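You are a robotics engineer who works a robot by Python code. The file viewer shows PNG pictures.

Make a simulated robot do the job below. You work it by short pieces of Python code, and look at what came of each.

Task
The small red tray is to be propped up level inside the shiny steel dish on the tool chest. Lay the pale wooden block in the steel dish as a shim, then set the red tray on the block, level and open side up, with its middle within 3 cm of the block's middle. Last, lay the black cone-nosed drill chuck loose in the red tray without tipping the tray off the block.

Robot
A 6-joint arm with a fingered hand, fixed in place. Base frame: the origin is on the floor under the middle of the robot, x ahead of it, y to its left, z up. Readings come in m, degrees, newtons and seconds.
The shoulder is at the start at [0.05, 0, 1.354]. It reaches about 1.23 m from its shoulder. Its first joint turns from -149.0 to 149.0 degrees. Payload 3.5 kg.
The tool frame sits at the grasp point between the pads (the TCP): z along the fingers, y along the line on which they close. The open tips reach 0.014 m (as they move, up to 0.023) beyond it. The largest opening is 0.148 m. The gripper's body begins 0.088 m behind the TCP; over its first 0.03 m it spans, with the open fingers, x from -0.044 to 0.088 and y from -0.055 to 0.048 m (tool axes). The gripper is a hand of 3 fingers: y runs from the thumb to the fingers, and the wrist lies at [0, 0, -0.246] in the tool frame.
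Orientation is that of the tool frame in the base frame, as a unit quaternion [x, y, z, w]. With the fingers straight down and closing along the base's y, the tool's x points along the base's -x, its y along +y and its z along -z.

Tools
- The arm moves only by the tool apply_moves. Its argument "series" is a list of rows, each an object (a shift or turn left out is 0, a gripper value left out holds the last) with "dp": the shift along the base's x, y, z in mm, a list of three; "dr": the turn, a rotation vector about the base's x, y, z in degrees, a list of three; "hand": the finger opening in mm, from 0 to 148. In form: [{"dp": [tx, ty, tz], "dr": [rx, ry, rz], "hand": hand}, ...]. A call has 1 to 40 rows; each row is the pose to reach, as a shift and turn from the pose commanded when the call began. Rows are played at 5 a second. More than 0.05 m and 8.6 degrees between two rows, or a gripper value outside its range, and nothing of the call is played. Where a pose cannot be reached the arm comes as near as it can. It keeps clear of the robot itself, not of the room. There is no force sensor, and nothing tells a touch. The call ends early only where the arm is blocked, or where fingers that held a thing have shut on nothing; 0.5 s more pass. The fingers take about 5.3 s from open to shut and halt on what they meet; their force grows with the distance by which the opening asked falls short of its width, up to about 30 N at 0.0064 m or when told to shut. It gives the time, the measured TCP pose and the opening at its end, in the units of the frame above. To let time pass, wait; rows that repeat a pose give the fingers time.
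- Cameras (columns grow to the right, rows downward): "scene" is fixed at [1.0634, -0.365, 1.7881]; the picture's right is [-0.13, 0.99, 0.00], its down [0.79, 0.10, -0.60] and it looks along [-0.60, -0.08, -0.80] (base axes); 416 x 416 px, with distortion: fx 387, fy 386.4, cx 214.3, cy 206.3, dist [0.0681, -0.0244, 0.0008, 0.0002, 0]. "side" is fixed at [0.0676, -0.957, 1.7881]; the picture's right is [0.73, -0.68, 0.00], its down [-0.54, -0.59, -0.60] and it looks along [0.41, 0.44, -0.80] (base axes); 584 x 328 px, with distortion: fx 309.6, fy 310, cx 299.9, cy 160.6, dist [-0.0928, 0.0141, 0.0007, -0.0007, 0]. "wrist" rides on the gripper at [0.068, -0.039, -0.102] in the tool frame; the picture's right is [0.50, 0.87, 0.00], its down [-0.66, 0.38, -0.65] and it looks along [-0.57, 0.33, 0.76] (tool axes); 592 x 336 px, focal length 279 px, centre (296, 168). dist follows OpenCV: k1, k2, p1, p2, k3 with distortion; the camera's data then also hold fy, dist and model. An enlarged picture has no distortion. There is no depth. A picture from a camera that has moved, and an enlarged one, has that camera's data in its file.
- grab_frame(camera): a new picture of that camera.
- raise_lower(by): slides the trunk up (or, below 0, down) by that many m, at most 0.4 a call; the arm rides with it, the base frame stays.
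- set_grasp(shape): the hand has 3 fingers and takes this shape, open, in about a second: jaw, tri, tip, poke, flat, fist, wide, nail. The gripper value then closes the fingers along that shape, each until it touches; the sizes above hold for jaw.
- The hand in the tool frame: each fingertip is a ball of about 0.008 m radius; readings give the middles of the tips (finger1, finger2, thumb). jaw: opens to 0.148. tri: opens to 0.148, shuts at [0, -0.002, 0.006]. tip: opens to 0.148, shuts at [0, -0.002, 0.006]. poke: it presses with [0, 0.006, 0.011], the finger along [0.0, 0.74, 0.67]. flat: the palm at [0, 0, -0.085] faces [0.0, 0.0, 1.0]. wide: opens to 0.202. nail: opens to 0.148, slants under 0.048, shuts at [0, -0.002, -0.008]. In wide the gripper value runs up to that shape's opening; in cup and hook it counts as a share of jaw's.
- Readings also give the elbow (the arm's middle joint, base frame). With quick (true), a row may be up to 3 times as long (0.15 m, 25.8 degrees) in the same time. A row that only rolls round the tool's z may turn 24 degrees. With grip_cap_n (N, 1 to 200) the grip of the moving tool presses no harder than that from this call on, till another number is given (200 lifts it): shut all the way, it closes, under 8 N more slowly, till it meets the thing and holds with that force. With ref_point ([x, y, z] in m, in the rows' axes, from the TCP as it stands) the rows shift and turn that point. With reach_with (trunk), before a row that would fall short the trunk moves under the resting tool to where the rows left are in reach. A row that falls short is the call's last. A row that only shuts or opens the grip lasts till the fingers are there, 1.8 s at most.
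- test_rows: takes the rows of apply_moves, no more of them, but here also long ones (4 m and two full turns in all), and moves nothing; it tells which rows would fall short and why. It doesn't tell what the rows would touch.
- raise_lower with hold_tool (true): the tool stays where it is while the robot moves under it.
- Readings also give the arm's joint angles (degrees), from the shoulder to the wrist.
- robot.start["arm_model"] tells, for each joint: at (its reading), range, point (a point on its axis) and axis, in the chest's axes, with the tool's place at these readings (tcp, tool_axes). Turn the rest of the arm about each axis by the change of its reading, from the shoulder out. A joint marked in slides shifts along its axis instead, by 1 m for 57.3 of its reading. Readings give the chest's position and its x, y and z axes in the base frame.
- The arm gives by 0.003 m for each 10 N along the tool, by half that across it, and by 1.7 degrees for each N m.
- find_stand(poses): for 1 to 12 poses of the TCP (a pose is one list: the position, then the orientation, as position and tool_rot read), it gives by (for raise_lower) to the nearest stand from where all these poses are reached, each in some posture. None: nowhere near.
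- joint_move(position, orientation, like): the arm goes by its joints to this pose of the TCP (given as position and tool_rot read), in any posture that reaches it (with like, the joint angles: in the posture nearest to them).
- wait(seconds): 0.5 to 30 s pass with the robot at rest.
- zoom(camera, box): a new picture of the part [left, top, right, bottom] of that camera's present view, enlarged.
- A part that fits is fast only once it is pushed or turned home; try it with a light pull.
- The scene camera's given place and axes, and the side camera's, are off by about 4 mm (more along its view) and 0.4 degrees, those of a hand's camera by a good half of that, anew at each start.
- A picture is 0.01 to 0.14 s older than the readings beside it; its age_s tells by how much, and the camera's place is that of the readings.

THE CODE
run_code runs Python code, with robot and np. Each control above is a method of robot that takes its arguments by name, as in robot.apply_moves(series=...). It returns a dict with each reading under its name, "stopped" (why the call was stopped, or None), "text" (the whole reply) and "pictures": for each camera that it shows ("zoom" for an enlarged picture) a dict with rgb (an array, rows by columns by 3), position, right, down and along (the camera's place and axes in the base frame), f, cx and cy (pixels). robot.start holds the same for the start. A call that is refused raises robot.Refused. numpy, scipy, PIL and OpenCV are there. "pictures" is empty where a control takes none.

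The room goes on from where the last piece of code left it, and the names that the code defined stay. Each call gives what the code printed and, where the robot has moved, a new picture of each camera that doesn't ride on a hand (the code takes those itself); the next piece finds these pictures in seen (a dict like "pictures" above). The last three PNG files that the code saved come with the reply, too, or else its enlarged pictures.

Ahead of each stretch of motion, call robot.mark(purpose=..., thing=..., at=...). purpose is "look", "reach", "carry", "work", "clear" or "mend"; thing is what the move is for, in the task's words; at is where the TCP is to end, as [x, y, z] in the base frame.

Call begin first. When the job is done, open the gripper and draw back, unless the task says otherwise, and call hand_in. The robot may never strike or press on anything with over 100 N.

Request:
begin()

```text
The code runs in /workdir/runs/start0.
clock: 0.0
position: [0.1935, -0.6078, 1.1084]
tool_rot: [0.0, 1.0, 0.0, 0.0]
width: 0.1481
shape: jaw
fingertips: [[0.0711, 0.0407, 0.0057], [-0.0713, 0.041, 0.0062], [0.0001, -0.0823, 0.0062]]
joint angles: [76.7, 0.0, 5.3, 5.3, 0.0, -90.0, -166.7]
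elbow: [0.1717, -0.5098, 1.3532]
trunk travel left (down, up): [-0.869, 0.101]
chest position: [-0.0005, -0.001, 1.3551]
chest axes: [[1.0, 0.0004, 0.0], [-0.0004, 1.0, 0.0001], [0.0, -0.0001, 1.0]]
at 0 s; pictures: scene, side
```

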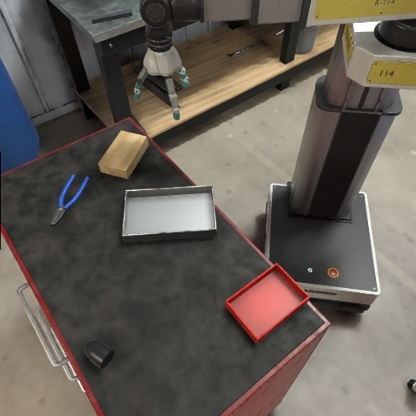

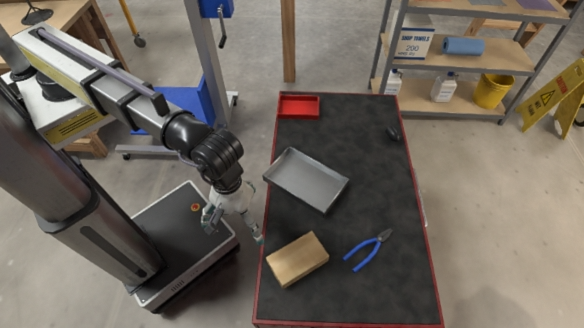

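```python
import json
s=robot.start
for k,v in s.items():
    if k not in('pictures',): print(k, v)
for c,p in s['pictures'].items():
    print(c,{k:(v if k!='rgb' else v.shape) for k,v in p.items()})
from PIL import Image
z1=robot.zoom(camera='scene',box=[85,115,165,195])
z2=robot.zoom(camera='scene',box=[110,160,230,280])
z3=robot.zoom(camera='scene',box=[215,250,320,355])
print({k:(v if k!='rgb' else v.shape) for k,v in z1['pictures']['zoom'].items()})
```

```text
stopped None
text clock: 0.0
position: [0.1935, -0.6078, 1.1084]
tool_rot: [0.0, 1.0, 0.0, 0.0]
width: 0.1481
shape: jaw
fingertips: [[0.0711, 0.0407, 0.0057], [-0.0713, 0.041, 0.0062], [0.0001, -0.0823, 0.0062]]
joint angles: [76.7, 0.0, 5.3, 5.3, 0.0, -90.0, -166.7]
elbow: [0.1717, -0.5098, 1.3532]
trunk travel left (down, up): [-0.869, 0.101]
chest position: [-0.0005, -0.001, 1.3551]
chest axes: [[1.0, 0.0004, 0.0], [-0.0004, 1.0, 0.0001], [0.0, -0.0001, 1.0]]
clock 0.0
position [0.1935, -0.6078, 1.1084]
tool_rot [0.0, 1.0, 0.0, 0.0]
width 0.1481
shape jaw
fingertips [[0.0711, 0.0407, 0.0057], [-0.0713, 0.041, 0.0062], [0.0001, -0.0823, 0.0062]]
joint angles [76.7, 0.0, 5.3, 5.3, 0.0, -90.0, -166.7]
elbow [0.1717, -0.5098, 1.3532]
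trunk travel left (down, up) [-0.869, 0.101]
chest position [-0.0005, -0.001, 1.3551]
chest axes [[1.0, 0.0004, 0.0], [-0.0004, 1.0, 0.0001], [0.0, -0.0001, 1.0]]
arm_model {'at': [76.69, 0.0, 5.28, 5.27, -0.01, -90.0, -166.72], 'range': [[-147.0, 147.0], [0.0, 0.0], [0.0, 16.0], [0.0, 16.0], [-164.0, 164.0], [-115.0, 115.0], [-172.0, 172.0]], 'point': [[0.05, 0.0001, -0.1099], [0.05, 0.0001, 0.0001], [0.1449, -0.4009, 0.0001], [0.1707, -0.51, 0.0001], [0.1707, -0.51, 0.0001], [0.1937, -0.6073, 0.0001], [0.1937, -0.6073, -0.0649]], 'axis': [[0.0, -0.0001, -1.0], [0.0, 0.0, 0.0], [0.2302, -0.9732, 0.0001], [0.2302, -0.9732, 0.0001], [0.2302, -0.9732, 0.0001], [-0.9732, -0.2302, 0.0001], [-0.0001, -0.0001, -1.0]], 'slides': [False, False, True, True, False, False, False], 'tcp': [0.1936, -0.6073, -0.2456], 'tool_axes': [[-1.0, -0.0004, 0.0001], [-0.0004, 1.0, -0.0001], [-0.0001, -0.0001, -1.0]]}
scene {'position': array([ 1.0634, -0.365 ,  1.7881]), 'right': array([-0.1281,  0.9918,  0.    ]), 'down': array([ 0.7908,  0.1021, -0.6035]), 'along': array([-0.5985, -0.0773, -0.7974]), 'f': 387.0, 'cx': 214.3, 'cy': 206.3, 'fy': 386.4, 'dist': array([ 0.0681, -0.0244,  0.0008,  0.0002,  0.    ]), 'model': 'radial', 'age_s': 0.023, 'rgb': (416, 416, 3)}
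wrist {'position': array([ 0.1265, -0.6484,  1.2101]), 'right': array([-5.002e-01,  8.659e-01,  5.000e-04]), 'down': array([0.6548, 0.3778, 0.6546]), 'along': array([ 0.5666,  0.3277, -0.756 ]), 'f': 278.7, 'cx': 296.0, 'cy': 168.0, 'age_s': 0.039, 'rgb': (336, 592, 3)}
side {'position': array([ 0.0676, -0.957 ,  1.7881]), 'right': array([ 0.7335, -0.6796,  0.    ]), 'down': array([-0.5423, -0.5853, -0.6028]), 'along': array([ 0.4097,  0.4422, -0.7979]), 'f': 309.6, 'cx': 299.9, 'cy': 160.6, 'fy': 310.0, 'dist': array([-0.0928,  0.0141,  0.0007, -0.0007,  0.    ]), 'model': 'radial', 'age_s': 0.029, 'rgb': (328, 584, 3)}
{'position': array([ 1.0634, -0.365 ,  1.7881]), 'right': array([-0.1281,  0.9918,  0.    ]), 'down': array([ 0.7908,  0.1021, -0.6035]), 'along': array([-0.5985, -0.0773, -0.7974]), 'f': 2017.5, 'cx': 670.7, 'cy': 474.5, 'age_s': 0.023, 'rgb': (416, 416, 3)}
at 0 s; pictures: 002_zoom.png, 003_zoom.png, 004_zoom.png
```

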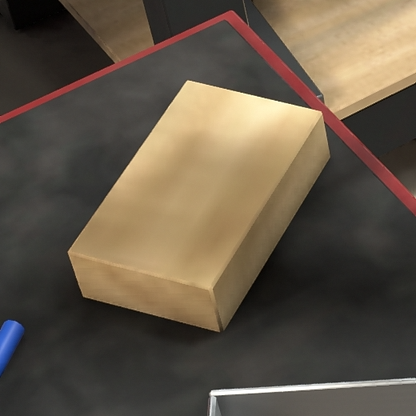

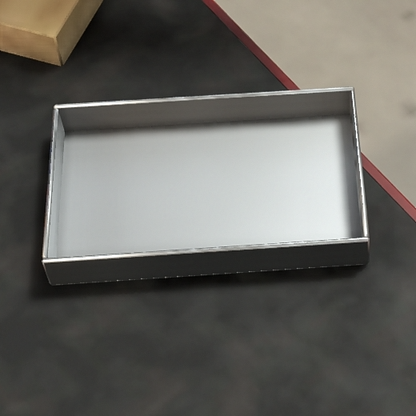

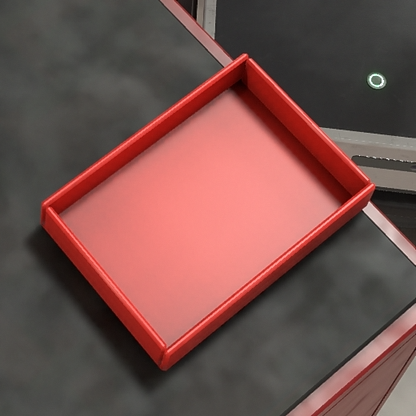

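```python
Z={}
Z['sc_block']=z1['pictures']['zoom'];Z['sc_dish']=z2['pictures']['zoom'];Z['sc_tray']=z3['pictures']['zoom']
Z['si_block']=robot.zoom(camera='side',box=[258,220,338,300])['pictures']['zoom']
Z['si_dish']=robot.zoom(camera='side',box=[255,130,355,230])['pictures']['zoom']
Z['si_tray']=robot.zoom(camera='side',box=[268,75,328,135])['pictures']['zoom']
for k in Z: print(k,Z[k]['rgb'].shape,Z[k]['f'],Z[k]['cx'],Z[k]['cy'])
```

```text
sc_block (416, 416, 3) 2017.5 670.7 474.5
sc_dish (416, 416, 3) 1342.2 360.8 160.8
sc_tray (416, 416, 3) 1542.1 -2.7 -172.5
si_block (327, 584, 3) 1228.6 299.4 -236.1
si_dish (327, 584, 3) 1008.4 275.1 99.8
si_tray (327, 584, 3) 1669.9 302.1 465.2
at 0 s; pictures: 005_zoom.png, 006_zoom.png, 007_zoom.png
```

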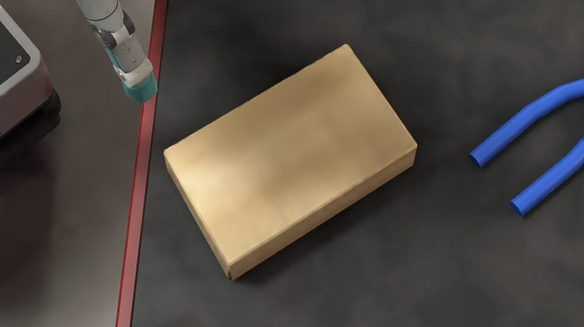

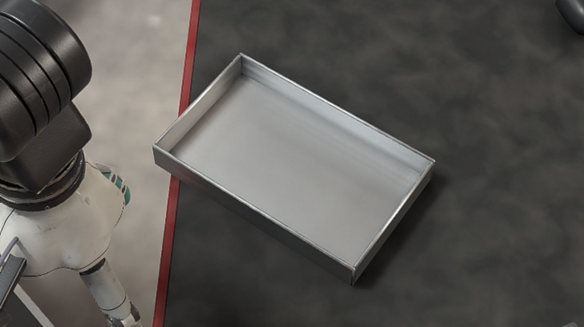

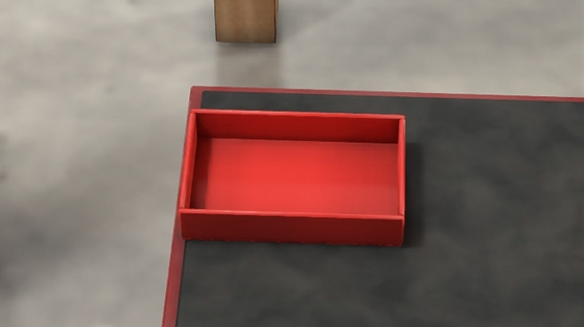

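```python
Z['sc_chuck']=robot.zoom(camera='scene',box=[70,325,130,385])['pictures']['zoom']
Z['si_chuck']=robot.zoom(camera='side',box=[370,110,420,160])['pictures']['zoom']
Image.fromarray(Z['sc_chuck']['rgb']).resize((832,832),Image.BICUBIC).save('a.png')
Image.fromarray(Z['si_chuck']['rgb']).save('b.png')
Image.fromarray(robot.start['pictures']['wrist']['rgb']).save('c.png')
```

```text
at 0 s; pictures: a.png, b.png, c.png
```

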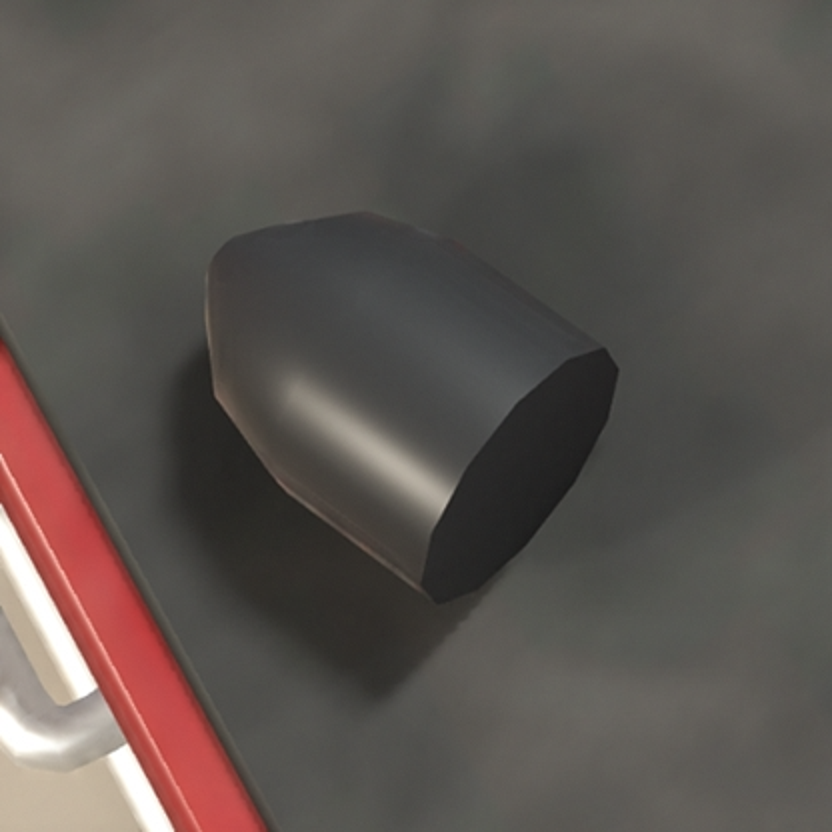

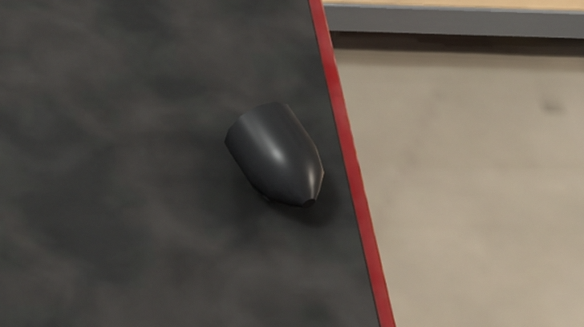

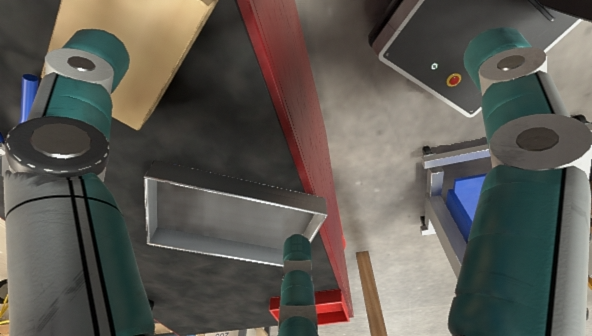

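```python
import cv2
def ray(p,uv):
    u,v=uv
    if 'dist' in p and p.get('dist') is not None:
        K=np.array([[p['f'],0,p['cx']],[0,p.get('fy',p['f']),p['cy']],[0,0,1]])
        x,y=cv2.undistortPoints(np.array([[[u,v]]],float),K,np.array(p['dist']))[0,0]
    else:
        x=(u-p['cx'])/p['f'];y=(v-p['cy'])/p['f']
    d=np.array(p['along'])+x*np.array(p['right'])+y*np.array(p['down'])
    return np.array(p['position']),d/np.linalg.norm(d)
def proj(p,X):
    X=np.atleast_2d(np.array(X,float))-np.array(p['position'])
    Rm=np.array([p['right'],p['down'],p['along']]);c=X@Rm.T
    if p.get('dist') is not None:
        K=np.array([[p['f'],0,p['cx']],[0,p.get('fy',p['f']),p['cy']],[0,0,1]])
        return cv2.projectPoints(c,np.zeros(3),np.zeros(3),K,np.array(p['dist']))[0][:,0]
    return np.c_[c[:,0]/c[:,2]*p['f']+p['cx'],c[:,1]/c[:,2]*p['f']+p['cy']]
def tri(*obs):
    A=np.zeros((3,3));b=np.zeros(3);rs=[]
    for p,uv in obs:
        o,d=ray(p,uv);M=np.eye(3)-np.outer(d,d);A+=M;b+=M@o;rs.append((o,M))
    X=np.linalg.solve(A,b)
    return X,max(np.linalg.norm(M@(X-o)) for o,M in rs)
def onz(p,uv,z):
    o,d=ray(p,uv);return o+d*(z-o[2])/d[2]
np.set_printoptions(precision=4,suppress=True)
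def show(name,a,b,pa,pb):
    P=[]
    for x,y in zip(pa,pb):
        X,e=tri((Z[a],x),(Z[b],y));P.append(X);print(name,X,round(e,4))
    P=np.array(P)
    print(' mean',P[:4].mean(0),[round(np.linalg.norm(P[i]-P[(i+1)%4]),4) for i in range(4)],[round(np.degrees(np.arctan2(*(P[(i+1)%4]-P[i])[[1,0]])),1) for i in range(4)])
    return P
B=show('block','sc_block','si_block',[(188,80),(323,112),(213,289),(68,251)],[(229,265),(164,151),(347,43),(417,146)])
D=show('dish','sc_dish','si_dish',[(54,105),(354,88),(368,240),(42,261)],[(355,270),(153,146),(241,53),(436,161)])
T=show('tray','sc_tray','si_tray',[(245,54),(375,186),(164,353),(42,206)],[(180,211),(191,110),(405,116),(404,218)])
```

```text
block [ 0.1848 -0.7684  0.9639] 0.0032
block [ 0.201  -0.6819  0.9632] 0.003
block [ 0.3471 -0.7096  0.9624] 0.0028
block [ 0.33   -0.7967  0.9631] 0.0035
 mean [ 0.2657 -0.7391  0.9632] [np.float64(0.088), np.float64(0.1488), np.float64(0.0887), np.float64(0.1479)] [np.float64(79.4), np.float64(-10.7), np.float64(-101.1), np.float64(169.0)]
dish [ 0.4157 -0.6931  0.9596] 0.0032
dish [ 0.3661 -0.4587  0.9579] 0.0022
dish [ 0.5108 -0.4286  0.9577] 0.0026
dish [ 0.5603 -0.6631  0.9582] 0.0031
 mean [ 0.4632 -0.5609  0.9583] [np.float64(0.2396), np.float64(0.1478), np.float64(0.2396), np.float64(0.1477)] [np.float64(101.9), np.float64(11.7), np.float64(-78.1), np.float64(-168.3)]
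tray [ 0.5874 -0.2716  0.9522] 0.0022
tray [ 0.6636 -0.1941  0.9506] 0.0021
tray [ 0.776  -0.3088  0.9516] 0.0026
tray [ 0.7004 -0.3836  0.9507] 0.0026
 mean [ 0.6819 -0.2895  0.9513] [np.float64(0.1088), np.float64(0.1606), np.float64(0.1063), np.float64(0.1591)] [np.float64(45.5), np.float64(-45.6), np.float64(-135.3), np.float64(135.3)]
at 0 s; pictures: none, as the robot has not moved
```

```python
def zdown(p,uvtop,uvbot,ztop):
    X=onz(p,uvtop,ztop)
    zs=np.linspace(ztop-0.08,ztop,801)
    pr=proj(p,np.c_[np.full(801,X[0]),np.full(801,X[1]),zs]);d=np.linalg.norm(pr-uvbot,axis=1)
    return round(zs[d.argmin()],4),round(d.min(),1)
print('block',zdown(Z['sc_block'],(213,289),(221,332),.963),zdown(Z['sc_block'],(68,251),(84,296),.963),zdown(Z['sc_block'],(323,112),(330,156),.963),zdown(Z['si_block'],(229,265),(232,281),.963),zdown(Z['si_block'],(417,146),(413,165),.963))
print('dish',zdown(Z['sc_dish'],(42,261),(50,285),.9583),zdown(Z['sc_dish'],(368,240),(368,264),.9583),zdown(Z['si_dish'],(355,270),(353,286),.9583),zdown(Z['si_dish'],(153,146),(155,163),.9583))
print('tray',zdown(Z['sc_tray'],(164,353),(164,371),.9513),zdown(Z['si_tray'],(180,211),(183,239),.9513),zdown(Z['si_tray'],(404,218),(402,247),.9513))
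# table corners
sc=robot.start['pictures']['scene'];si=robot.start['pictures']['side']
print(tri((Z['sc_block'],(231,11)),(si,(252,322))))
print(tri((sc,(330,323)),(Z['si_tray'],(191,86))))
# chuck
print('chuck tip',tri((Z['sc_chuck'],(217/2,258/2)),(Z['si_chuck'],(309,203))))
print('chuck mid',tri((Z['sc_chuck'],(410/2,400/2)),(Z['si_chuck'],(276,152))))
print('chuck back',tri((Z['sc_chuck'],(520/2,476/2)),(Z['si_chuck'],(256,125))))
w=robot.start['pictures']['wrist']
print(proj(w,B),proj(w,D),proj(w,T))
Image.fromarray(w['rgb']).resize((1184,672),Image.BICUBIC).save('a.png')
```

```text
block (np.float64(0.9279), np.float64(3.3)) (np.float64(0.9256), np.float64(0.5)) (np.float64(0.9274), np.float64(1.1)) (np.float64(0.9242), np.float64(0.4)) (np.float64(0.9252), np.float64(0.1))
dish (np.float64(0.9253), np.float64(0.3)) (np.float64(0.9255), np.float64(0.2)) (np.float64(0.9262), np.float64(0.2)) (np.float64(0.9279), np.float64(0.9))
tray (np.float64(0.9231), np.float64(4.5)) (np.float64(0.9232), np.float64(0.7)) (np.float64(0.9223), np.float64(0.0))
(array([ 0.0725, -0.7778,  0.9231]), np.float64(0.004438183338370035))
(array([ 0.7053, -0.1435,  0.918 ]), np.float64(0.0026527457414608656))
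chuck tip (array([ 0.8267, -0.6682,  0.943 ]), np.float64(0.004371120397804682))
chuck mid (array([ 0.8438, -0.6323,  0.9433]), np.float64(0.004121442689069503))
chuck back (array([ 0.8523, -0.6122,  0.9435]), np.float64(0.004479147045544458))
[[ 89.6504 -92.7362]
 [211.0998   7.4253]
 [140.0863 129.0901]
 [ 42.7523  75.1466]] [[145.0044 174.9782]
 [327.7541 213.5438]
 [294.8103 266.271 ]
 [147.554  241.3948]] [[341.9523 300.3739]
 [349.4675 319.6865]
 [283.2119 326.7769]
 [269.446  308.2617]]
at 0 s; pictures: a.png
```

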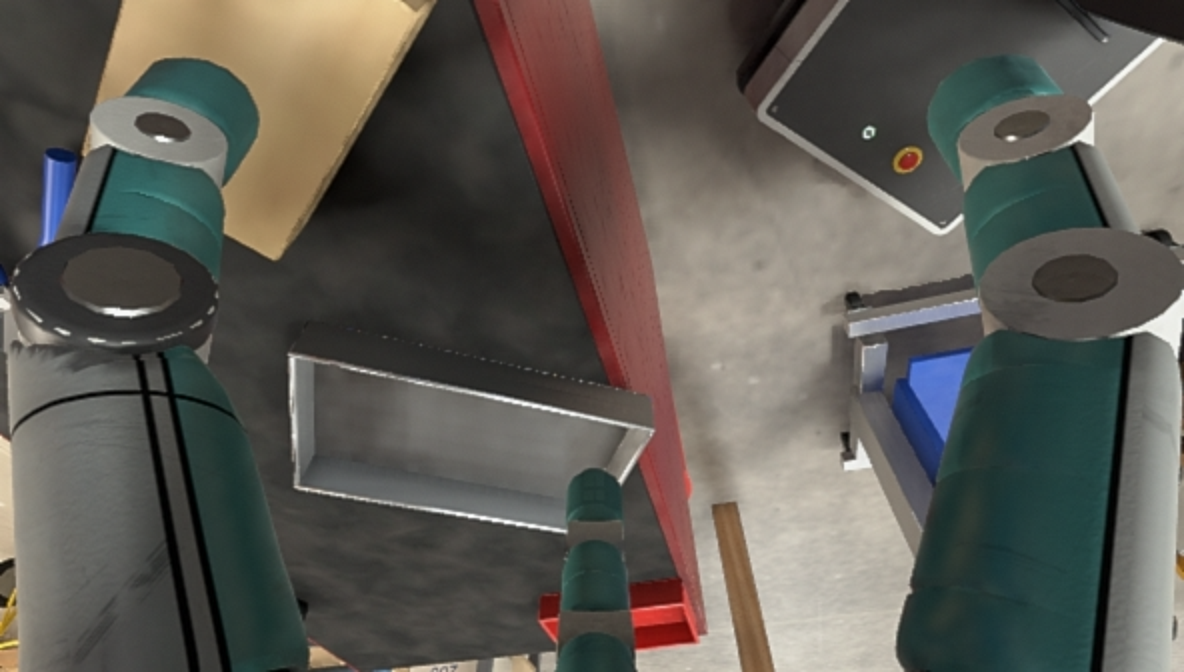

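```python
Z['sc_hand']=robot.zoom(camera='scene',box=[115,35,205,125])['pictures']['zoom']
Z['si_hand']=robot.zoom(camera='side',box=[190,170,280,250])['pictures']['zoom']
from scipy.spatial.transform import Rotation as Rot
from PIL import ImageDraw
def tipsW(r):
    return np.array(r['position'])+Rot.from_quat(r['tool_rot']).apply(np.array(r['fingertips']))
def overlay(p,pts=None,fn='a.png',s=2,polys=(),rad=None,gamma=1.0):
    a=p['rgb']
    if gamma!=1: a=(255*(a/255.)**gamma).astype(np.uint8)
    im=Image.fromarray(a);im=im.resize((im.width*s,im.height*s),Image.BICUBIC);d=ImageDraw.Draw(im)
    if pts is not None:
        for X,uv in zip(np.atleast_2d(pts),proj(p,pts)):
            u,v=(uv+0.5)*s
            r=3 if rad is None else rad*p['f']*s/((X-p['position'])@p['along'])
            d.ellipse([u-r,v-r,u+r,v+r],outline=(255,255,0))
    for P in polys:
        q=(proj(p,P)+.5)*s;d.line([tuple(x) for x in q]+[tuple(q[0])],fill=(0,255,0))
    im.save(fn)
overlay(Z['sc_hand'],tipsW(robot.start),'a.png',rad=.008)
overlay(Z['si_hand'],tipsW(robot.start),'b.png',rad=.008)
```

```text
at 0 s; pictures: a.png, b.png
```

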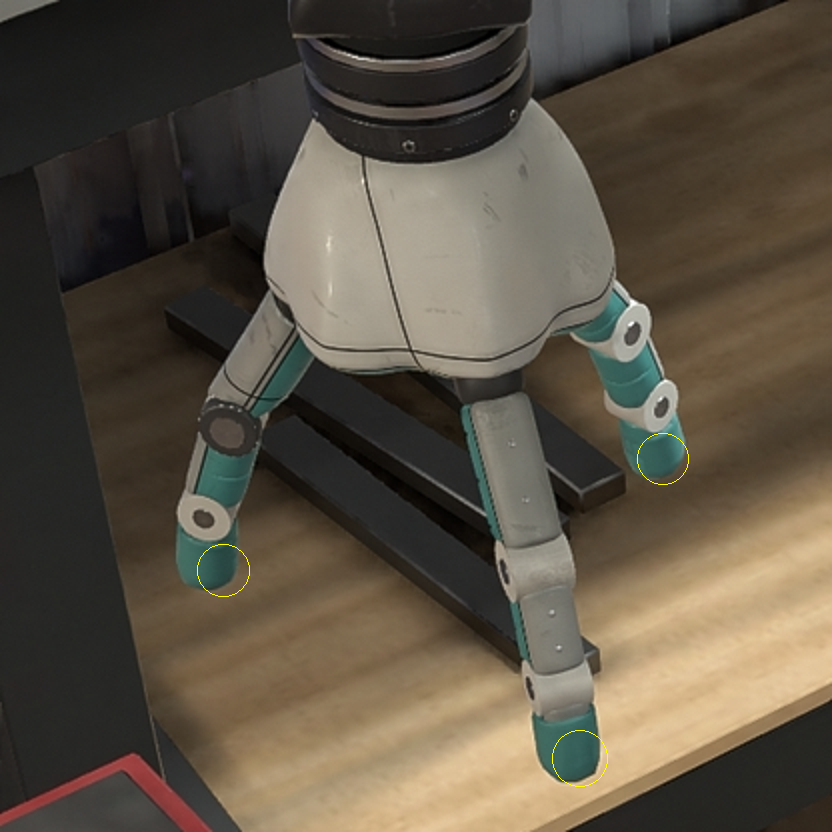

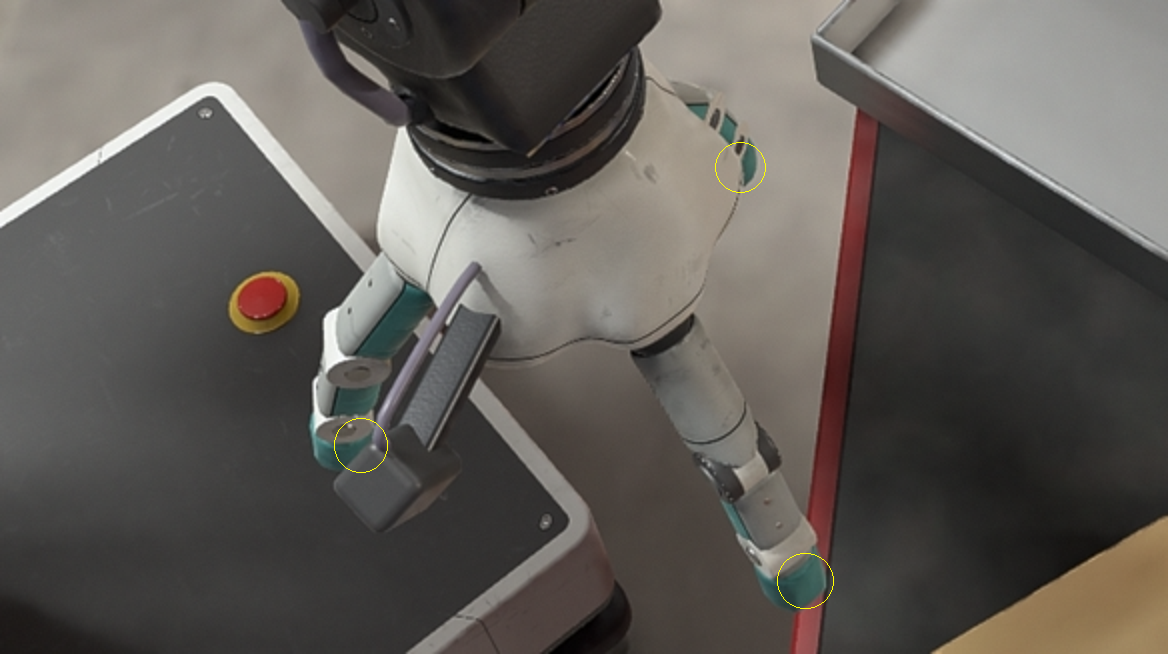

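```python
from scipy.optimize import least_squares
W0=robot.start['pictures']['wrist'];Z['w0']=W0
def adj(p,c):
    q=dict(p);M=np.array([p['right'],p['down'],p['along']]).T
    M2=M@Rot.from_rotvec(c[3:]).as_matrix()
    q['position']=np.array(p['position'])+M@c[:3];q['right'],q['down'],q['along']=M2.T
    return q
def rect(c,L,Wd,a,z):
    u=np.array([np.cos(a),np.sin(a)]);v=np.array([-u[1],u[0]])
    return np.array([[*(np.array(c)+i*L/2*u+j*Wd/2*v),z] for i,j in[(-1,-1),(-1,1),(1,1),(1,-1)]])
# obs: (pic, obj, corner idx (0-3 top, 4-7 bottom), uv)
OBS=[]
def add(pic,obj,d):
    for i,uv in d.items(): OBS.append((pic,obj,i,uv))
add('sc_block','B',{0:(188,80),1:(323,112),2:(213,289),3:(68,251),6:(221,332),7:(84,296),5:(330,156)})
add('si_block','B',{0:(229,265),1:(164,151),2:(347,43),3:(417,146),4:(232,281),7:(413,165)})
add('w0','B',{2:(138,129.5)})
add('sc_dish','D',{3:(54,105),0:(354,88),1:(368,240),2:(42,261),6:(50,285),5:(368,264)})
add('si_dish','D',{3:(355,270),0:(153,146),1:(241,53),2:(436,161),7:(353,286),4:(155,163)})
add('w0','D',{3:(144.5,176.5),0:(327,214.5),2:(147,244)})
add('sc_tray','T',{0:(245,54),1:(375,186),2:(164,353),3:(42,206),6:(164,371)})
add('si_tray','T',{0:(180,211),1:(191,110),2:(405,116),3:(404,218),4:(183,239),7:(402,247)})
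t0=tipsW(robot.start)
KNOWN=[('sc_hand',t0[2],(206/2,563/2)),('sc_hand',t0[1],(569/2,751/2)),('sc_hand',t0[0],(654/2,453/2)),('si_hand',t0[2],(793/2,581/2)),('si_hand',t0[0],(340/2,446/2))]
def camof(n): return {'sc':0,'si':1}.get(n[:2],2)
def unpack(x):
    C=x[:18].reshape(3,6);zt=x[18];O={}
    for k,n in enumerate('BDT'):
        o=x[19+6*k:25+6*k];O[n]=np.r_[rect(o[:2],o[2],o[3],o[4],zt+o[5]),rect(o[:2],o[2],o[3],o[4],zt)]
    return C,zt,O
def res(x):
    C,zt,O=unpack(x);r=[]
    for pic,obj,i,uv in OBS:
        r+=list((proj(adj(Z[pic],C[camof(pic)]),O[obj][i])[0]-uv)/(1.2 if camof(pic)<2 else .8))
    for pic,X,uv in KNOWN:
        r+=list((proj(adj(Z[pic],C[camof(pic)]),X)[0]-uv)/2)
    for k,sg in enumerate([1,1,.6]):
        r+=list(C[k][:3]/(np.array([.003,.003,.005])*sg))+list(C[k][3:]/(np.radians(.3)*sg))
    return np.array(r)
x0=np.r_[np.zeros(18),.925,.2657,-.7391,.148,.088,np.radians(-11),.038,.4632,-.5609,.24,.148,np.radians(-78.2),.033,.6819,-.2895,.16,.107,np.radians(-45),.029]
sol=least_squares(res,x0,x_scale=.001,loss='soft_l1');x=sol.x
C,zt,O=unpack(x);print(np.c_[C[:,:3]*1000,np.degrees(C[:,3:])],zt,np.sqrt(np.mean(sol.fun**2)),np.abs(sol.fun).max())
for k,n in enumerate('BDT'):
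    o=x[19+6*k:25+6*k].copy();o[4]=np.degrees(o[4]);print(n,o)
A=lambda n: adj(Z[n],C[camof(n)])
p=A('sc_hand')
for uv,xx in [((229,428),.009),((204,518),.008),((206,563),0)]:
    o,d=ray(p,np.array(uv)/2);X=o+d*(.1935+xx-o[0])/d[0];print(X-np.array(robot.start['position']))
print('chuck tip',tri((A('sc_chuck'),(217/2,258/2)),(A('si_chuck'),(309,203))))
print('chuck mid',tri((A('sc_chuck'),(410/2,400/2)),(A('si_chuck'),(276,152))))
print('chuck back',tri((A('sc_chuck'),(520/2,476/2)),(A('si_chuck'),(256,125))))
overlay(A('w0'),t0,'a.png',rad=.008,polys=[O['B'][:4],O['D'][:4],O['T'][:4]])
```

```text
[[ 0.7324  0.4688  3.2543 -0.0213  0.101  -0.0064]
 [ 1.5189  1.2688  0.0125  0.147   0.1329 -0.132 ]
 [ 0.2295  0.5743  2.5742 -0.0098  0.0279  0.1299]] 0.9257941957975622 0.5753689190800154 2.2286452323262296
B [  0.2681  -0.7383   0.1483   0.0879 -10.9382   0.0363]
D [  0.4659  -0.5599   0.2391   0.1475 -78.1756   0.0331]
T [  0.6841  -0.2896   0.1588   0.1074 -45.04     0.0279]
[ 0.009  -0.0661  0.0491]
[ 0.008  -0.079   0.0162]
[ 0.     -0.084  -0.0063]
chuck tip (array([ 0.8281, -0.6672,  0.9454]), np.float64(0.0009079305846976293))
chuck mid (array([ 0.8451, -0.6315,  0.9459]), np.float64(0.0007416801108334057))
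chuck back (array([ 0.8537, -0.6114,  0.9462]), np.float64(0.0011468927268459344))
at 0 s; pictures: a.png
```

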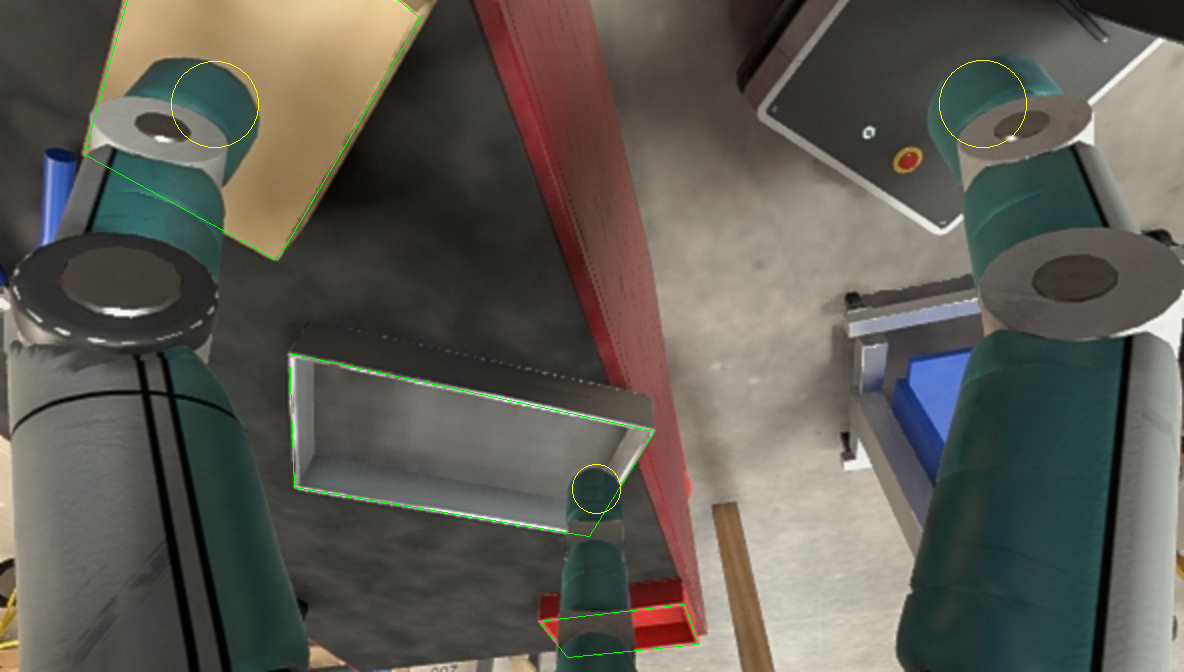

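```python
R0=Rot.from_quat([0,1,0,0])
def Ryaw(psi): return Rot.from_euler('z',psi,degrees=True)*R0
cmd={'p':np.array(robot.start['position']),'R':R0,'h':148.}
def sm(t): t=np.clip(t,0,1);return t*t*(3-2*t)
def plan(pts,R=None,h=None,rot=(0,1),hr=(0,1),blend=.05,vmax=.034,wmax=6.5,acc=.009,vend=.003,start=None):
    c=start or cmd
    P=[c['p']]+[np.array(q,float) for q in pts];R=c['R'] if R is None else R;h=c['h'] if h is None else h
    d=[P[0]]
    for i in range(1,len(P)-1):
        a,b,e=P[i-1],P[i],P[i+1];la=np.linalg.norm(b-a);le=np.linalg.norm(e-b)
        bl=blend[i-1] if isinstance(blend,list) else (blend,blend)
        s0=b+(a-b)/la*min(bl[0],la*(.95 if i==1 else .5));s1=b+(e-b)/le*min(bl[1],le*(.95 if i==len(P)-2 else .5))
        d+=list(np.linspace(d[-1],s0,60)[1:])
        d+=[(1-t)**2*s0+2*t*(1-t)*b+t*t*s1 for t in np.linspace(0,1,60)[1:]]
    d+=list(np.linspace(d[-1],P[-1],60)[1:]);d=np.array(d)
    L=np.r_[0,np.cumsum(np.linalg.norm(np.diff(d,axis=0),axis=1))]
    s=np.linspace(0,1,2001);pos=lambda q:np.array([np.interp(q*L[-1],L,d[:,k]) for k in range(3)]).T
    rv=np.degrees((R*c['R'].inv()).as_rotvec());fr=lambda q:sm((q-rot[0])/(rot[1]-rot[0]))
    ds=L[-1]/2000;dw=np.abs(np.gradient(fr(s)))*np.linalg.norm(rv)/ds
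    v=np.minimum(vmax,wmax/np.maximum(dw,1e-9));v[0]=v[-1]=vend
    for i in range(1,2001): v[i]=min(v[i],np.sqrt(v[i-1]**2+2*acc*ds))
    for i in range(1999,-1,-1): v[i]=min(v[i],np.sqrt(v[i+1]**2+2*acc*.6*ds))
    t=np.r_[0,np.cumsum(ds*2/(v[1:]+v[:-1]))];n=int(np.ceil(t[-1]))
    q=np.interp(np.arange(1,n+1)/n*t[-1],t,s)
    rows=[]
    for qi in q:
        r={'dp':[round(float(a),2) for a in (pos(qi)-c['p'])*1000],'dr':[round(float(a),3) for a in rv*fr(qi)]}
        if h!=c['h']: r['hand']=round(float(c['h']+(h-c['h'])*np.clip((qi-hr[0])/(hr[1]-hr[0]),0,1)),1)
        rows.append(r)
    return rows,{'p':P[-1],'R':R,'h':h}
def rep(r):
    for k in ['stopped','clock','position','tool_rot','width','fingertips','joint angles']: print(k,r.get(k))
def go(pl,**kw):
    global last
    rows,end=pl;last=robot.apply_moves(series=rows,**kw);cmd.update(end);rep(last)
    print('err',np.array(last['position'])-cmd['p'],np.degrees((Rot.from_quat(last['tool_rot'])*cmd['R'].inv()).as_rotvec()))
    if last['stopped']: print(last['text'])
    return last
def grip(h,n=1,**kw):
    return go(([{'hand':h}]*n,{'h':h}),**kw)
U=lambda a:np.array([np.cos(np.radians(a)),np.sin(np.radians(a)),0])
ZT=0.9258;up=np.array([0,0,1.])
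Gb=np.array([.2681,-.7383,ZT+.031])+.022*U(-10.94)
pl=plan([Gb+.085*up,Gb],Ryaw(-40.94),128,rot=(0,.75),hr=(.1,.5),blend=[(.09,.05)])
print(Gb,len(pl[0]));[print(r) for r in pl[0]]
print(robot.test_rows(series=pl[0])['text'])
```

```text
[ 0.2897 -0.7425  0.9568] 14
{'dp': [3.66, -5.12, -2.53], 'dr': [0.0, 0.0, -0.158], 'hand': 148.0}
{'dp': [11.59, -16.23, -8.03], 'dr': [0.0, 0.0, -1.506], 'hand': 148.0}
{'dp': [23.71, -33.2, -16.42], 'dr': [0.0, 0.0, -5.751], 'hand': 144.2}
{'dp': [35.7, -49.97, -24.71], 'dr': [0.0, 0.0, -11.803], 'hand': 139.7}
{'dp': [46.09, -64.53, -31.91], 'dr': [0.0, 0.0, -17.906], 'hand': 135.8}
{'dp': [56.04, -78.46, -39.21], 'dr': [0.0, 0.0, -24.008], 'hand': 132.1}
{'dp': [66.17, -92.64, -48.09], 'dr': [0.0, 0.0, -30.111], 'hand': 128.1}
{'dp': [77.51, -108.51, -60.87], 'dr': [0.0, 0.0, -36.193], 'hand': 128.0}
{'dp': [89.08, -124.71, -80.71], 'dr': [0.0, 0.0, -40.501], 'hand': 128.0}
{'dp': [95.17, -133.23, -102.4], 'dr': [0.0, 0.0, -40.94], 'hand': 128.0}
{'dp': [96.2, -134.68, -121.73], 'dr': [0.0, 0.0, -40.94], 'hand': 128.0}
{'dp': [96.2, -134.68, -136.45], 'dr': [0.0, 0.0, -40.94], 'hand': 128.0}
{'dp': [96.2, -134.68, -146.4], 'dr': [0.0, 0.0, -40.94], 'hand': 128.0}
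{'dp': [96.2, -134.68, -151.6], 'dr': [0.0, 0.0, -40.94], 'hand': 128.0}
would fall short: row 2, 3, 4, 5, 6, 7, 8, 9, 10, 11, 12, 13, 14 (row 2: the arm can't take that pose from this posture; short by 0.016 m and 1.0 degrees; no clear posture reaches the last pose from here; with reach_with the robot looks for a place from which the rows are in reach)
fingertips at the last pose, as now bent (base frame): [[0.263, -0.665, 0.951], [0.37, -0.758, 0.951], [0.236, -0.804, 0.951]]
at 0 s; pictures: scene, side
```

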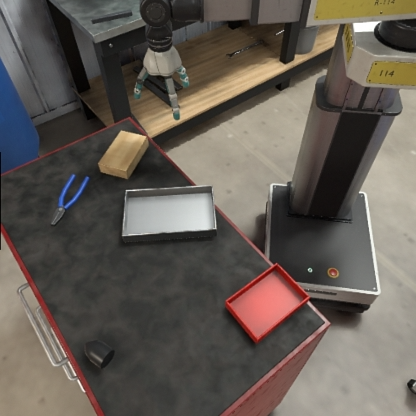

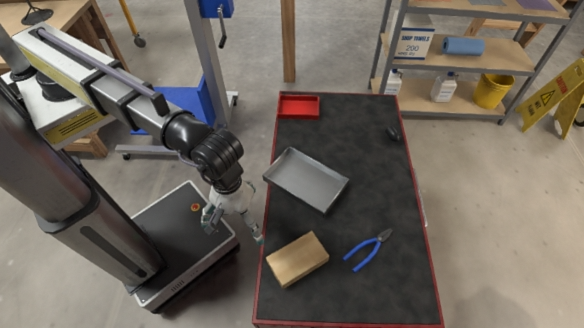

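```python
for rows in ([{'dp':[0,0,-5]}],[{'dp':[0,0,-10]}],[{'dp':[0,0,-30]}],[{'dp':[0,0,10]}],[{'dp':[0,0,30]}],[{'dp':[96,-134,0],'dr':[0,0,-40.9]}],[{'dp':[96,-134,-150],'dr':[0,0,-40.9]}],[{'dp':[650,-25,0],'dr':[0,0,-84.6]}],[{'dp':[510,300,0],'dr':[0,0,-75]}]):
    print(rows,robot.test_rows(series=rows)['text'].split('\n')[0])
print(robot.find_stand(poses=[[*map(float,Gb),*map(float,Ryaw(-40.94).as_quat())]])['text'])
print([a for a in dir(robot) if not a.startswith('_')])
```

```text
[{'dp': [0, 0, -5]}] would fall short: row 1 (row 1: the arm can't take that pose from this posture; short by 0.005 m and 0.0 degrees; no clear posture reaches the last pose from here; with reach_with the robot looks for a place from which the rows are in reach)
[{'dp': [0, 0, -10]}] would fall short: row 1 (row 1: the arm can't take that pose from this posture; short by 0.01 m and 0.0 degrees; no clear posture reaches the last pose from here; with reach_with the robot looks for a place from which the rows are in reach)
[{'dp': [0, 0, -30]}] would fall short: row 1 (row 1: the arm can't take that pose from this posture; short by 0.029 m and 0.0 degrees; no clear posture reaches the last pose from here; with reach_with the robot looks for a place from which the rows are in reach)
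[{'dp': [0, 0, 10]}] would fall short: row 1 (row 1: the arm can't take that pose from this posture; short by 0.01 m and 0.0 degrees; no clear posture reaches the last pose from here; with reach_with the robot looks for a place from which the rows are in reach)
[{'dp': [0, 0, 30]}] would fall short: row 1 (row 1: the arm can't take that pose from this posture; short by 0.031 m and 0.0 degrees; no clear posture reaches the last pose from here; with reach_with the robot looks for a place from which the rows are in reach)
[{'dp': [96, -134, 0], 'dr': [0, 0, -40.9]}] every row is in reach
[{'dp': [96, -134, -150], 'dr': [0, 0, -40.9]}] would fall short: row 1 (row 1: the arm can't take that pose from this posture; short by 0.222 m and 41.0 degrees; the last pose is in reach with the trunk moved by -0.15 m; with reach_with the robot looks for a place from which the rows are in reach)
[{'dp': [650, -25, 0], 'dr': [0, 0, -84.6]}] would fall short: row 1 (row 1: joint 2, 3 at its end (1 is at the shoulder); short by 0.035 m and 5.0 degrees; no clear posture reaches the last pose from here; with reach_with the robot looks for a place from which the rows are in reach)
[{'dp': [510, 300, 0], 'dr': [0, 0, -75]}] every row is in reach
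by: None
['Refused', 'start']
at 0 s; pictures: scene, side
```

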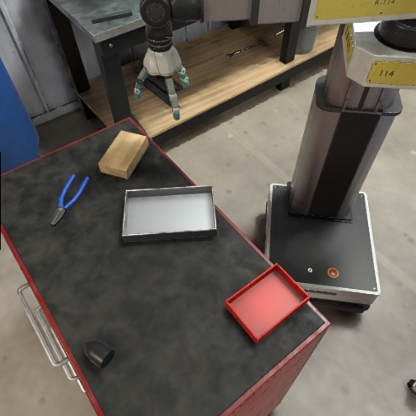

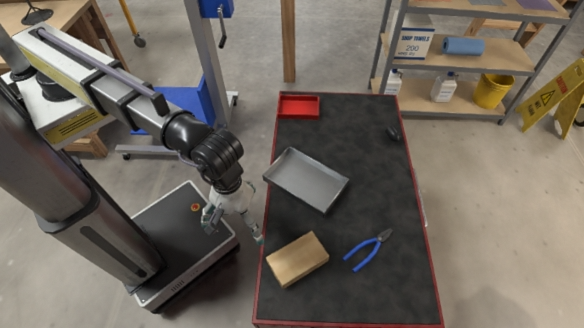

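```python
def flat(q): return np.array([q[0],q[1],cmd['p'][2]])
def lift(by):
    global last
    last=robot.raise_lower(by=float(by));cmd['p']=cmd['p']+by*up;rep(last);print('err',np.array(last['position'])-cmd['p']);return last
L3=lambda q:[round(float(a),4) for a in q]
pl=plan([flat(Gb)],Ryaw(-40.94),128,hr=(.1,.9),wmax=7.5)
print(len(pl[0]))
robot.mark(purpose='reach',thing='pale wooden block',at=L3(Gb))
go(pl)
def wristpic(n):
    Z[n]=robot.grab_frame(camera='wrist')['pictures']['wrist'];return A(n)
overlay(wristpic('w1'),tipsW(last),'a.png',rad=.008,polys=[O['B'][:4],O['D'][:4],O['T'][:4]])
```

```text
10
stopped None
clock 2.6
position [0.2902, -0.7426, 1.1085]
tool_rot [0.351, 0.936, 0.002, -0.001]
width 0.1266
fingertips [[0.0623, 0.0361, 0.0058], [-0.062, 0.036, 0.0066], [-0.0003, -0.0711, 0.0063]]
joint angles [72.1, 0.0, 9.8, 9.8, 0.0, -90.2, -121.0]
err [ 0.0005 -0.0001  0.0001] [ 0.2549  0.0272 -0.1721]
at 3 s; pictures: scene, side, a.png
```

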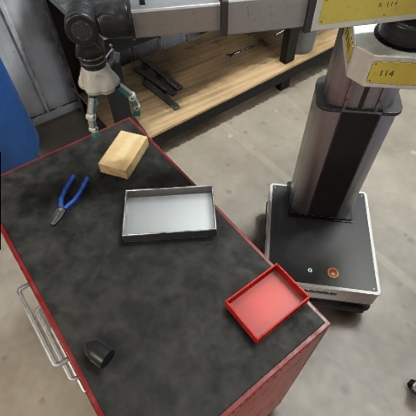

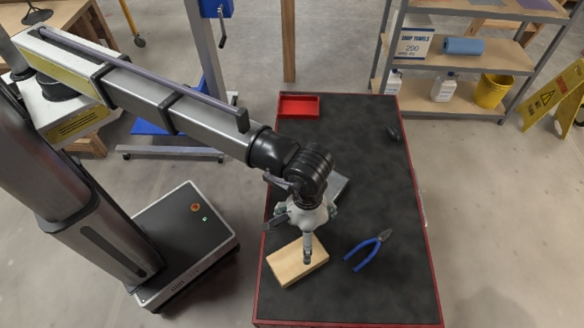

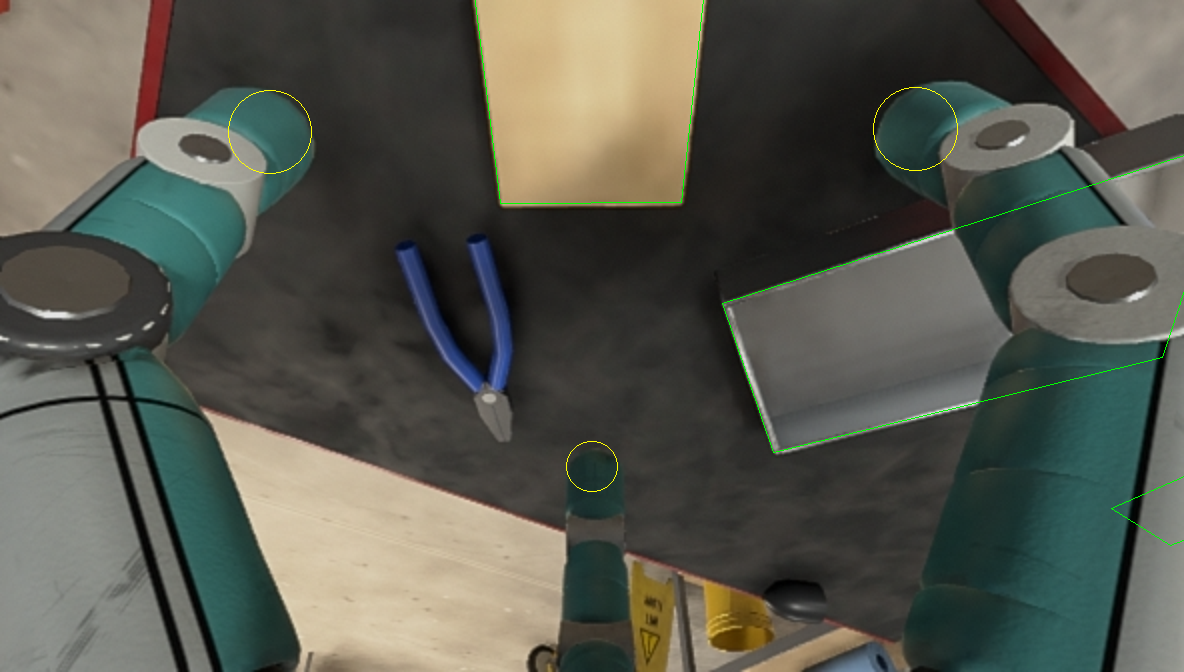

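```python
def intool(p,r,uv,xx):
    Rt=Rot.from_quat(r['tool_rot']);o,d=ray(p,uv);o=Rt.inv().apply(o-np.array(r['position']));d=Rt.inv().apply(d)
    return o+d*(xx-o[0])/d[0]
for n,r,l in[('w0',robot.start,[(163,126),(121,282)]),('w1',last,[(205,148),(140,138),(265,165),(64,280)])]:
    for uv in l: print(n,uv,intool(A(n),r,np.array(uv)/2-.5,.009))
Z['sc_hand1']=robot.zoom(camera='scene',box=[65,50,155,140])['pictures']['zoom']
overlay(A('sc_hand1'),tipsW(last),'a.png',rad=.008)
Z['sc_dc']=robot.zoom(camera='scene',box=[110,180,175,245])['pictures']['zoom']
overlay(A('sc_dc'),None,'b.png',polys=[O['D'][:4],O['D'][4:]])
```

```text
w0 (163, 126) [ 0.009  -0.078  -0.0196]
w0 (121, 282) [ 0.009  -0.0663 -0.05  ]
w1 (205, 148) [ 0.009  -0.0705 -0.0205]
w1 (140, 138) [ 0.009  -0.0767 -0.0246]
w1 (265, 165) [ 0.009  -0.0631 -0.0181]
w1 (64, 280) [ 0.009  -0.0684 -0.0528]
at 3 s; pictures: a.png, b.png
```

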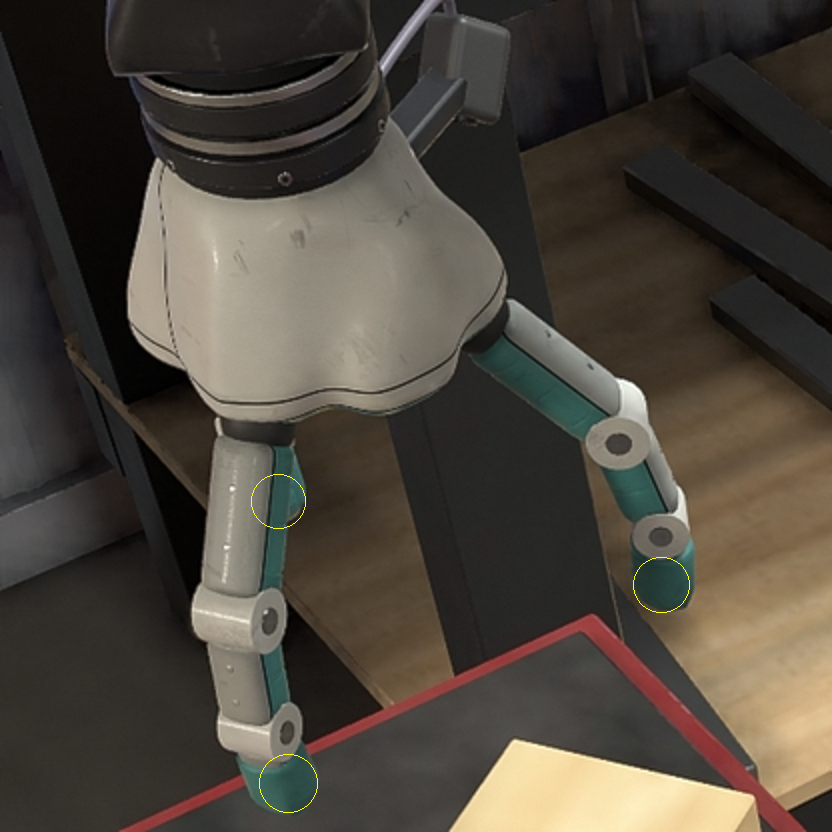

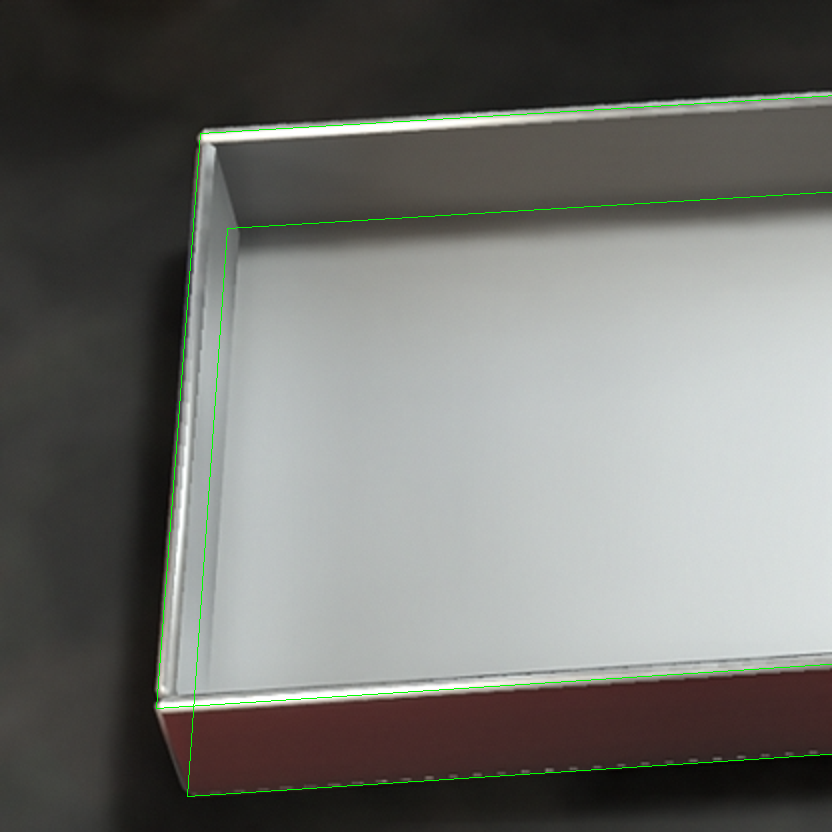

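```python
Gb[2]=0.953
robot.mark(purpose='reach',thing='pale wooden block',at=L3(Gb))
lift(Gb[2]-cmd['p'][2])
overlay(wristpic('w2'),tipsW(last),'a.png',rad=.008,polys=[O['B'][:4],O['B'][4:],O['D'][:4]])
Z['sc_t']=robot.zoom(camera='scene',box=[80,105,170,195])['pictures']['zoom']
overlay(A('sc_t'),tipsW(last),'b.png',rad=.008)
```

```text
stopped None
clock 4.8
position [0.29, -0.7426, 0.9514]
tool_rot [0.351, 0.936, 0.002, -0.001]
width 0.1267
fingertips [[0.0623, 0.0361, 0.0058], [-0.062, 0.036, 0.0066], [-0.0003, -0.0711, 0.0063]]
joint angles [72.1, 0.0, 9.8, 9.8, 0.0, -90.2, -121.0]
err [ 0.0003 -0.0001 -0.0016]
at 5 s; pictures: scene, side, a.png, b.png
```

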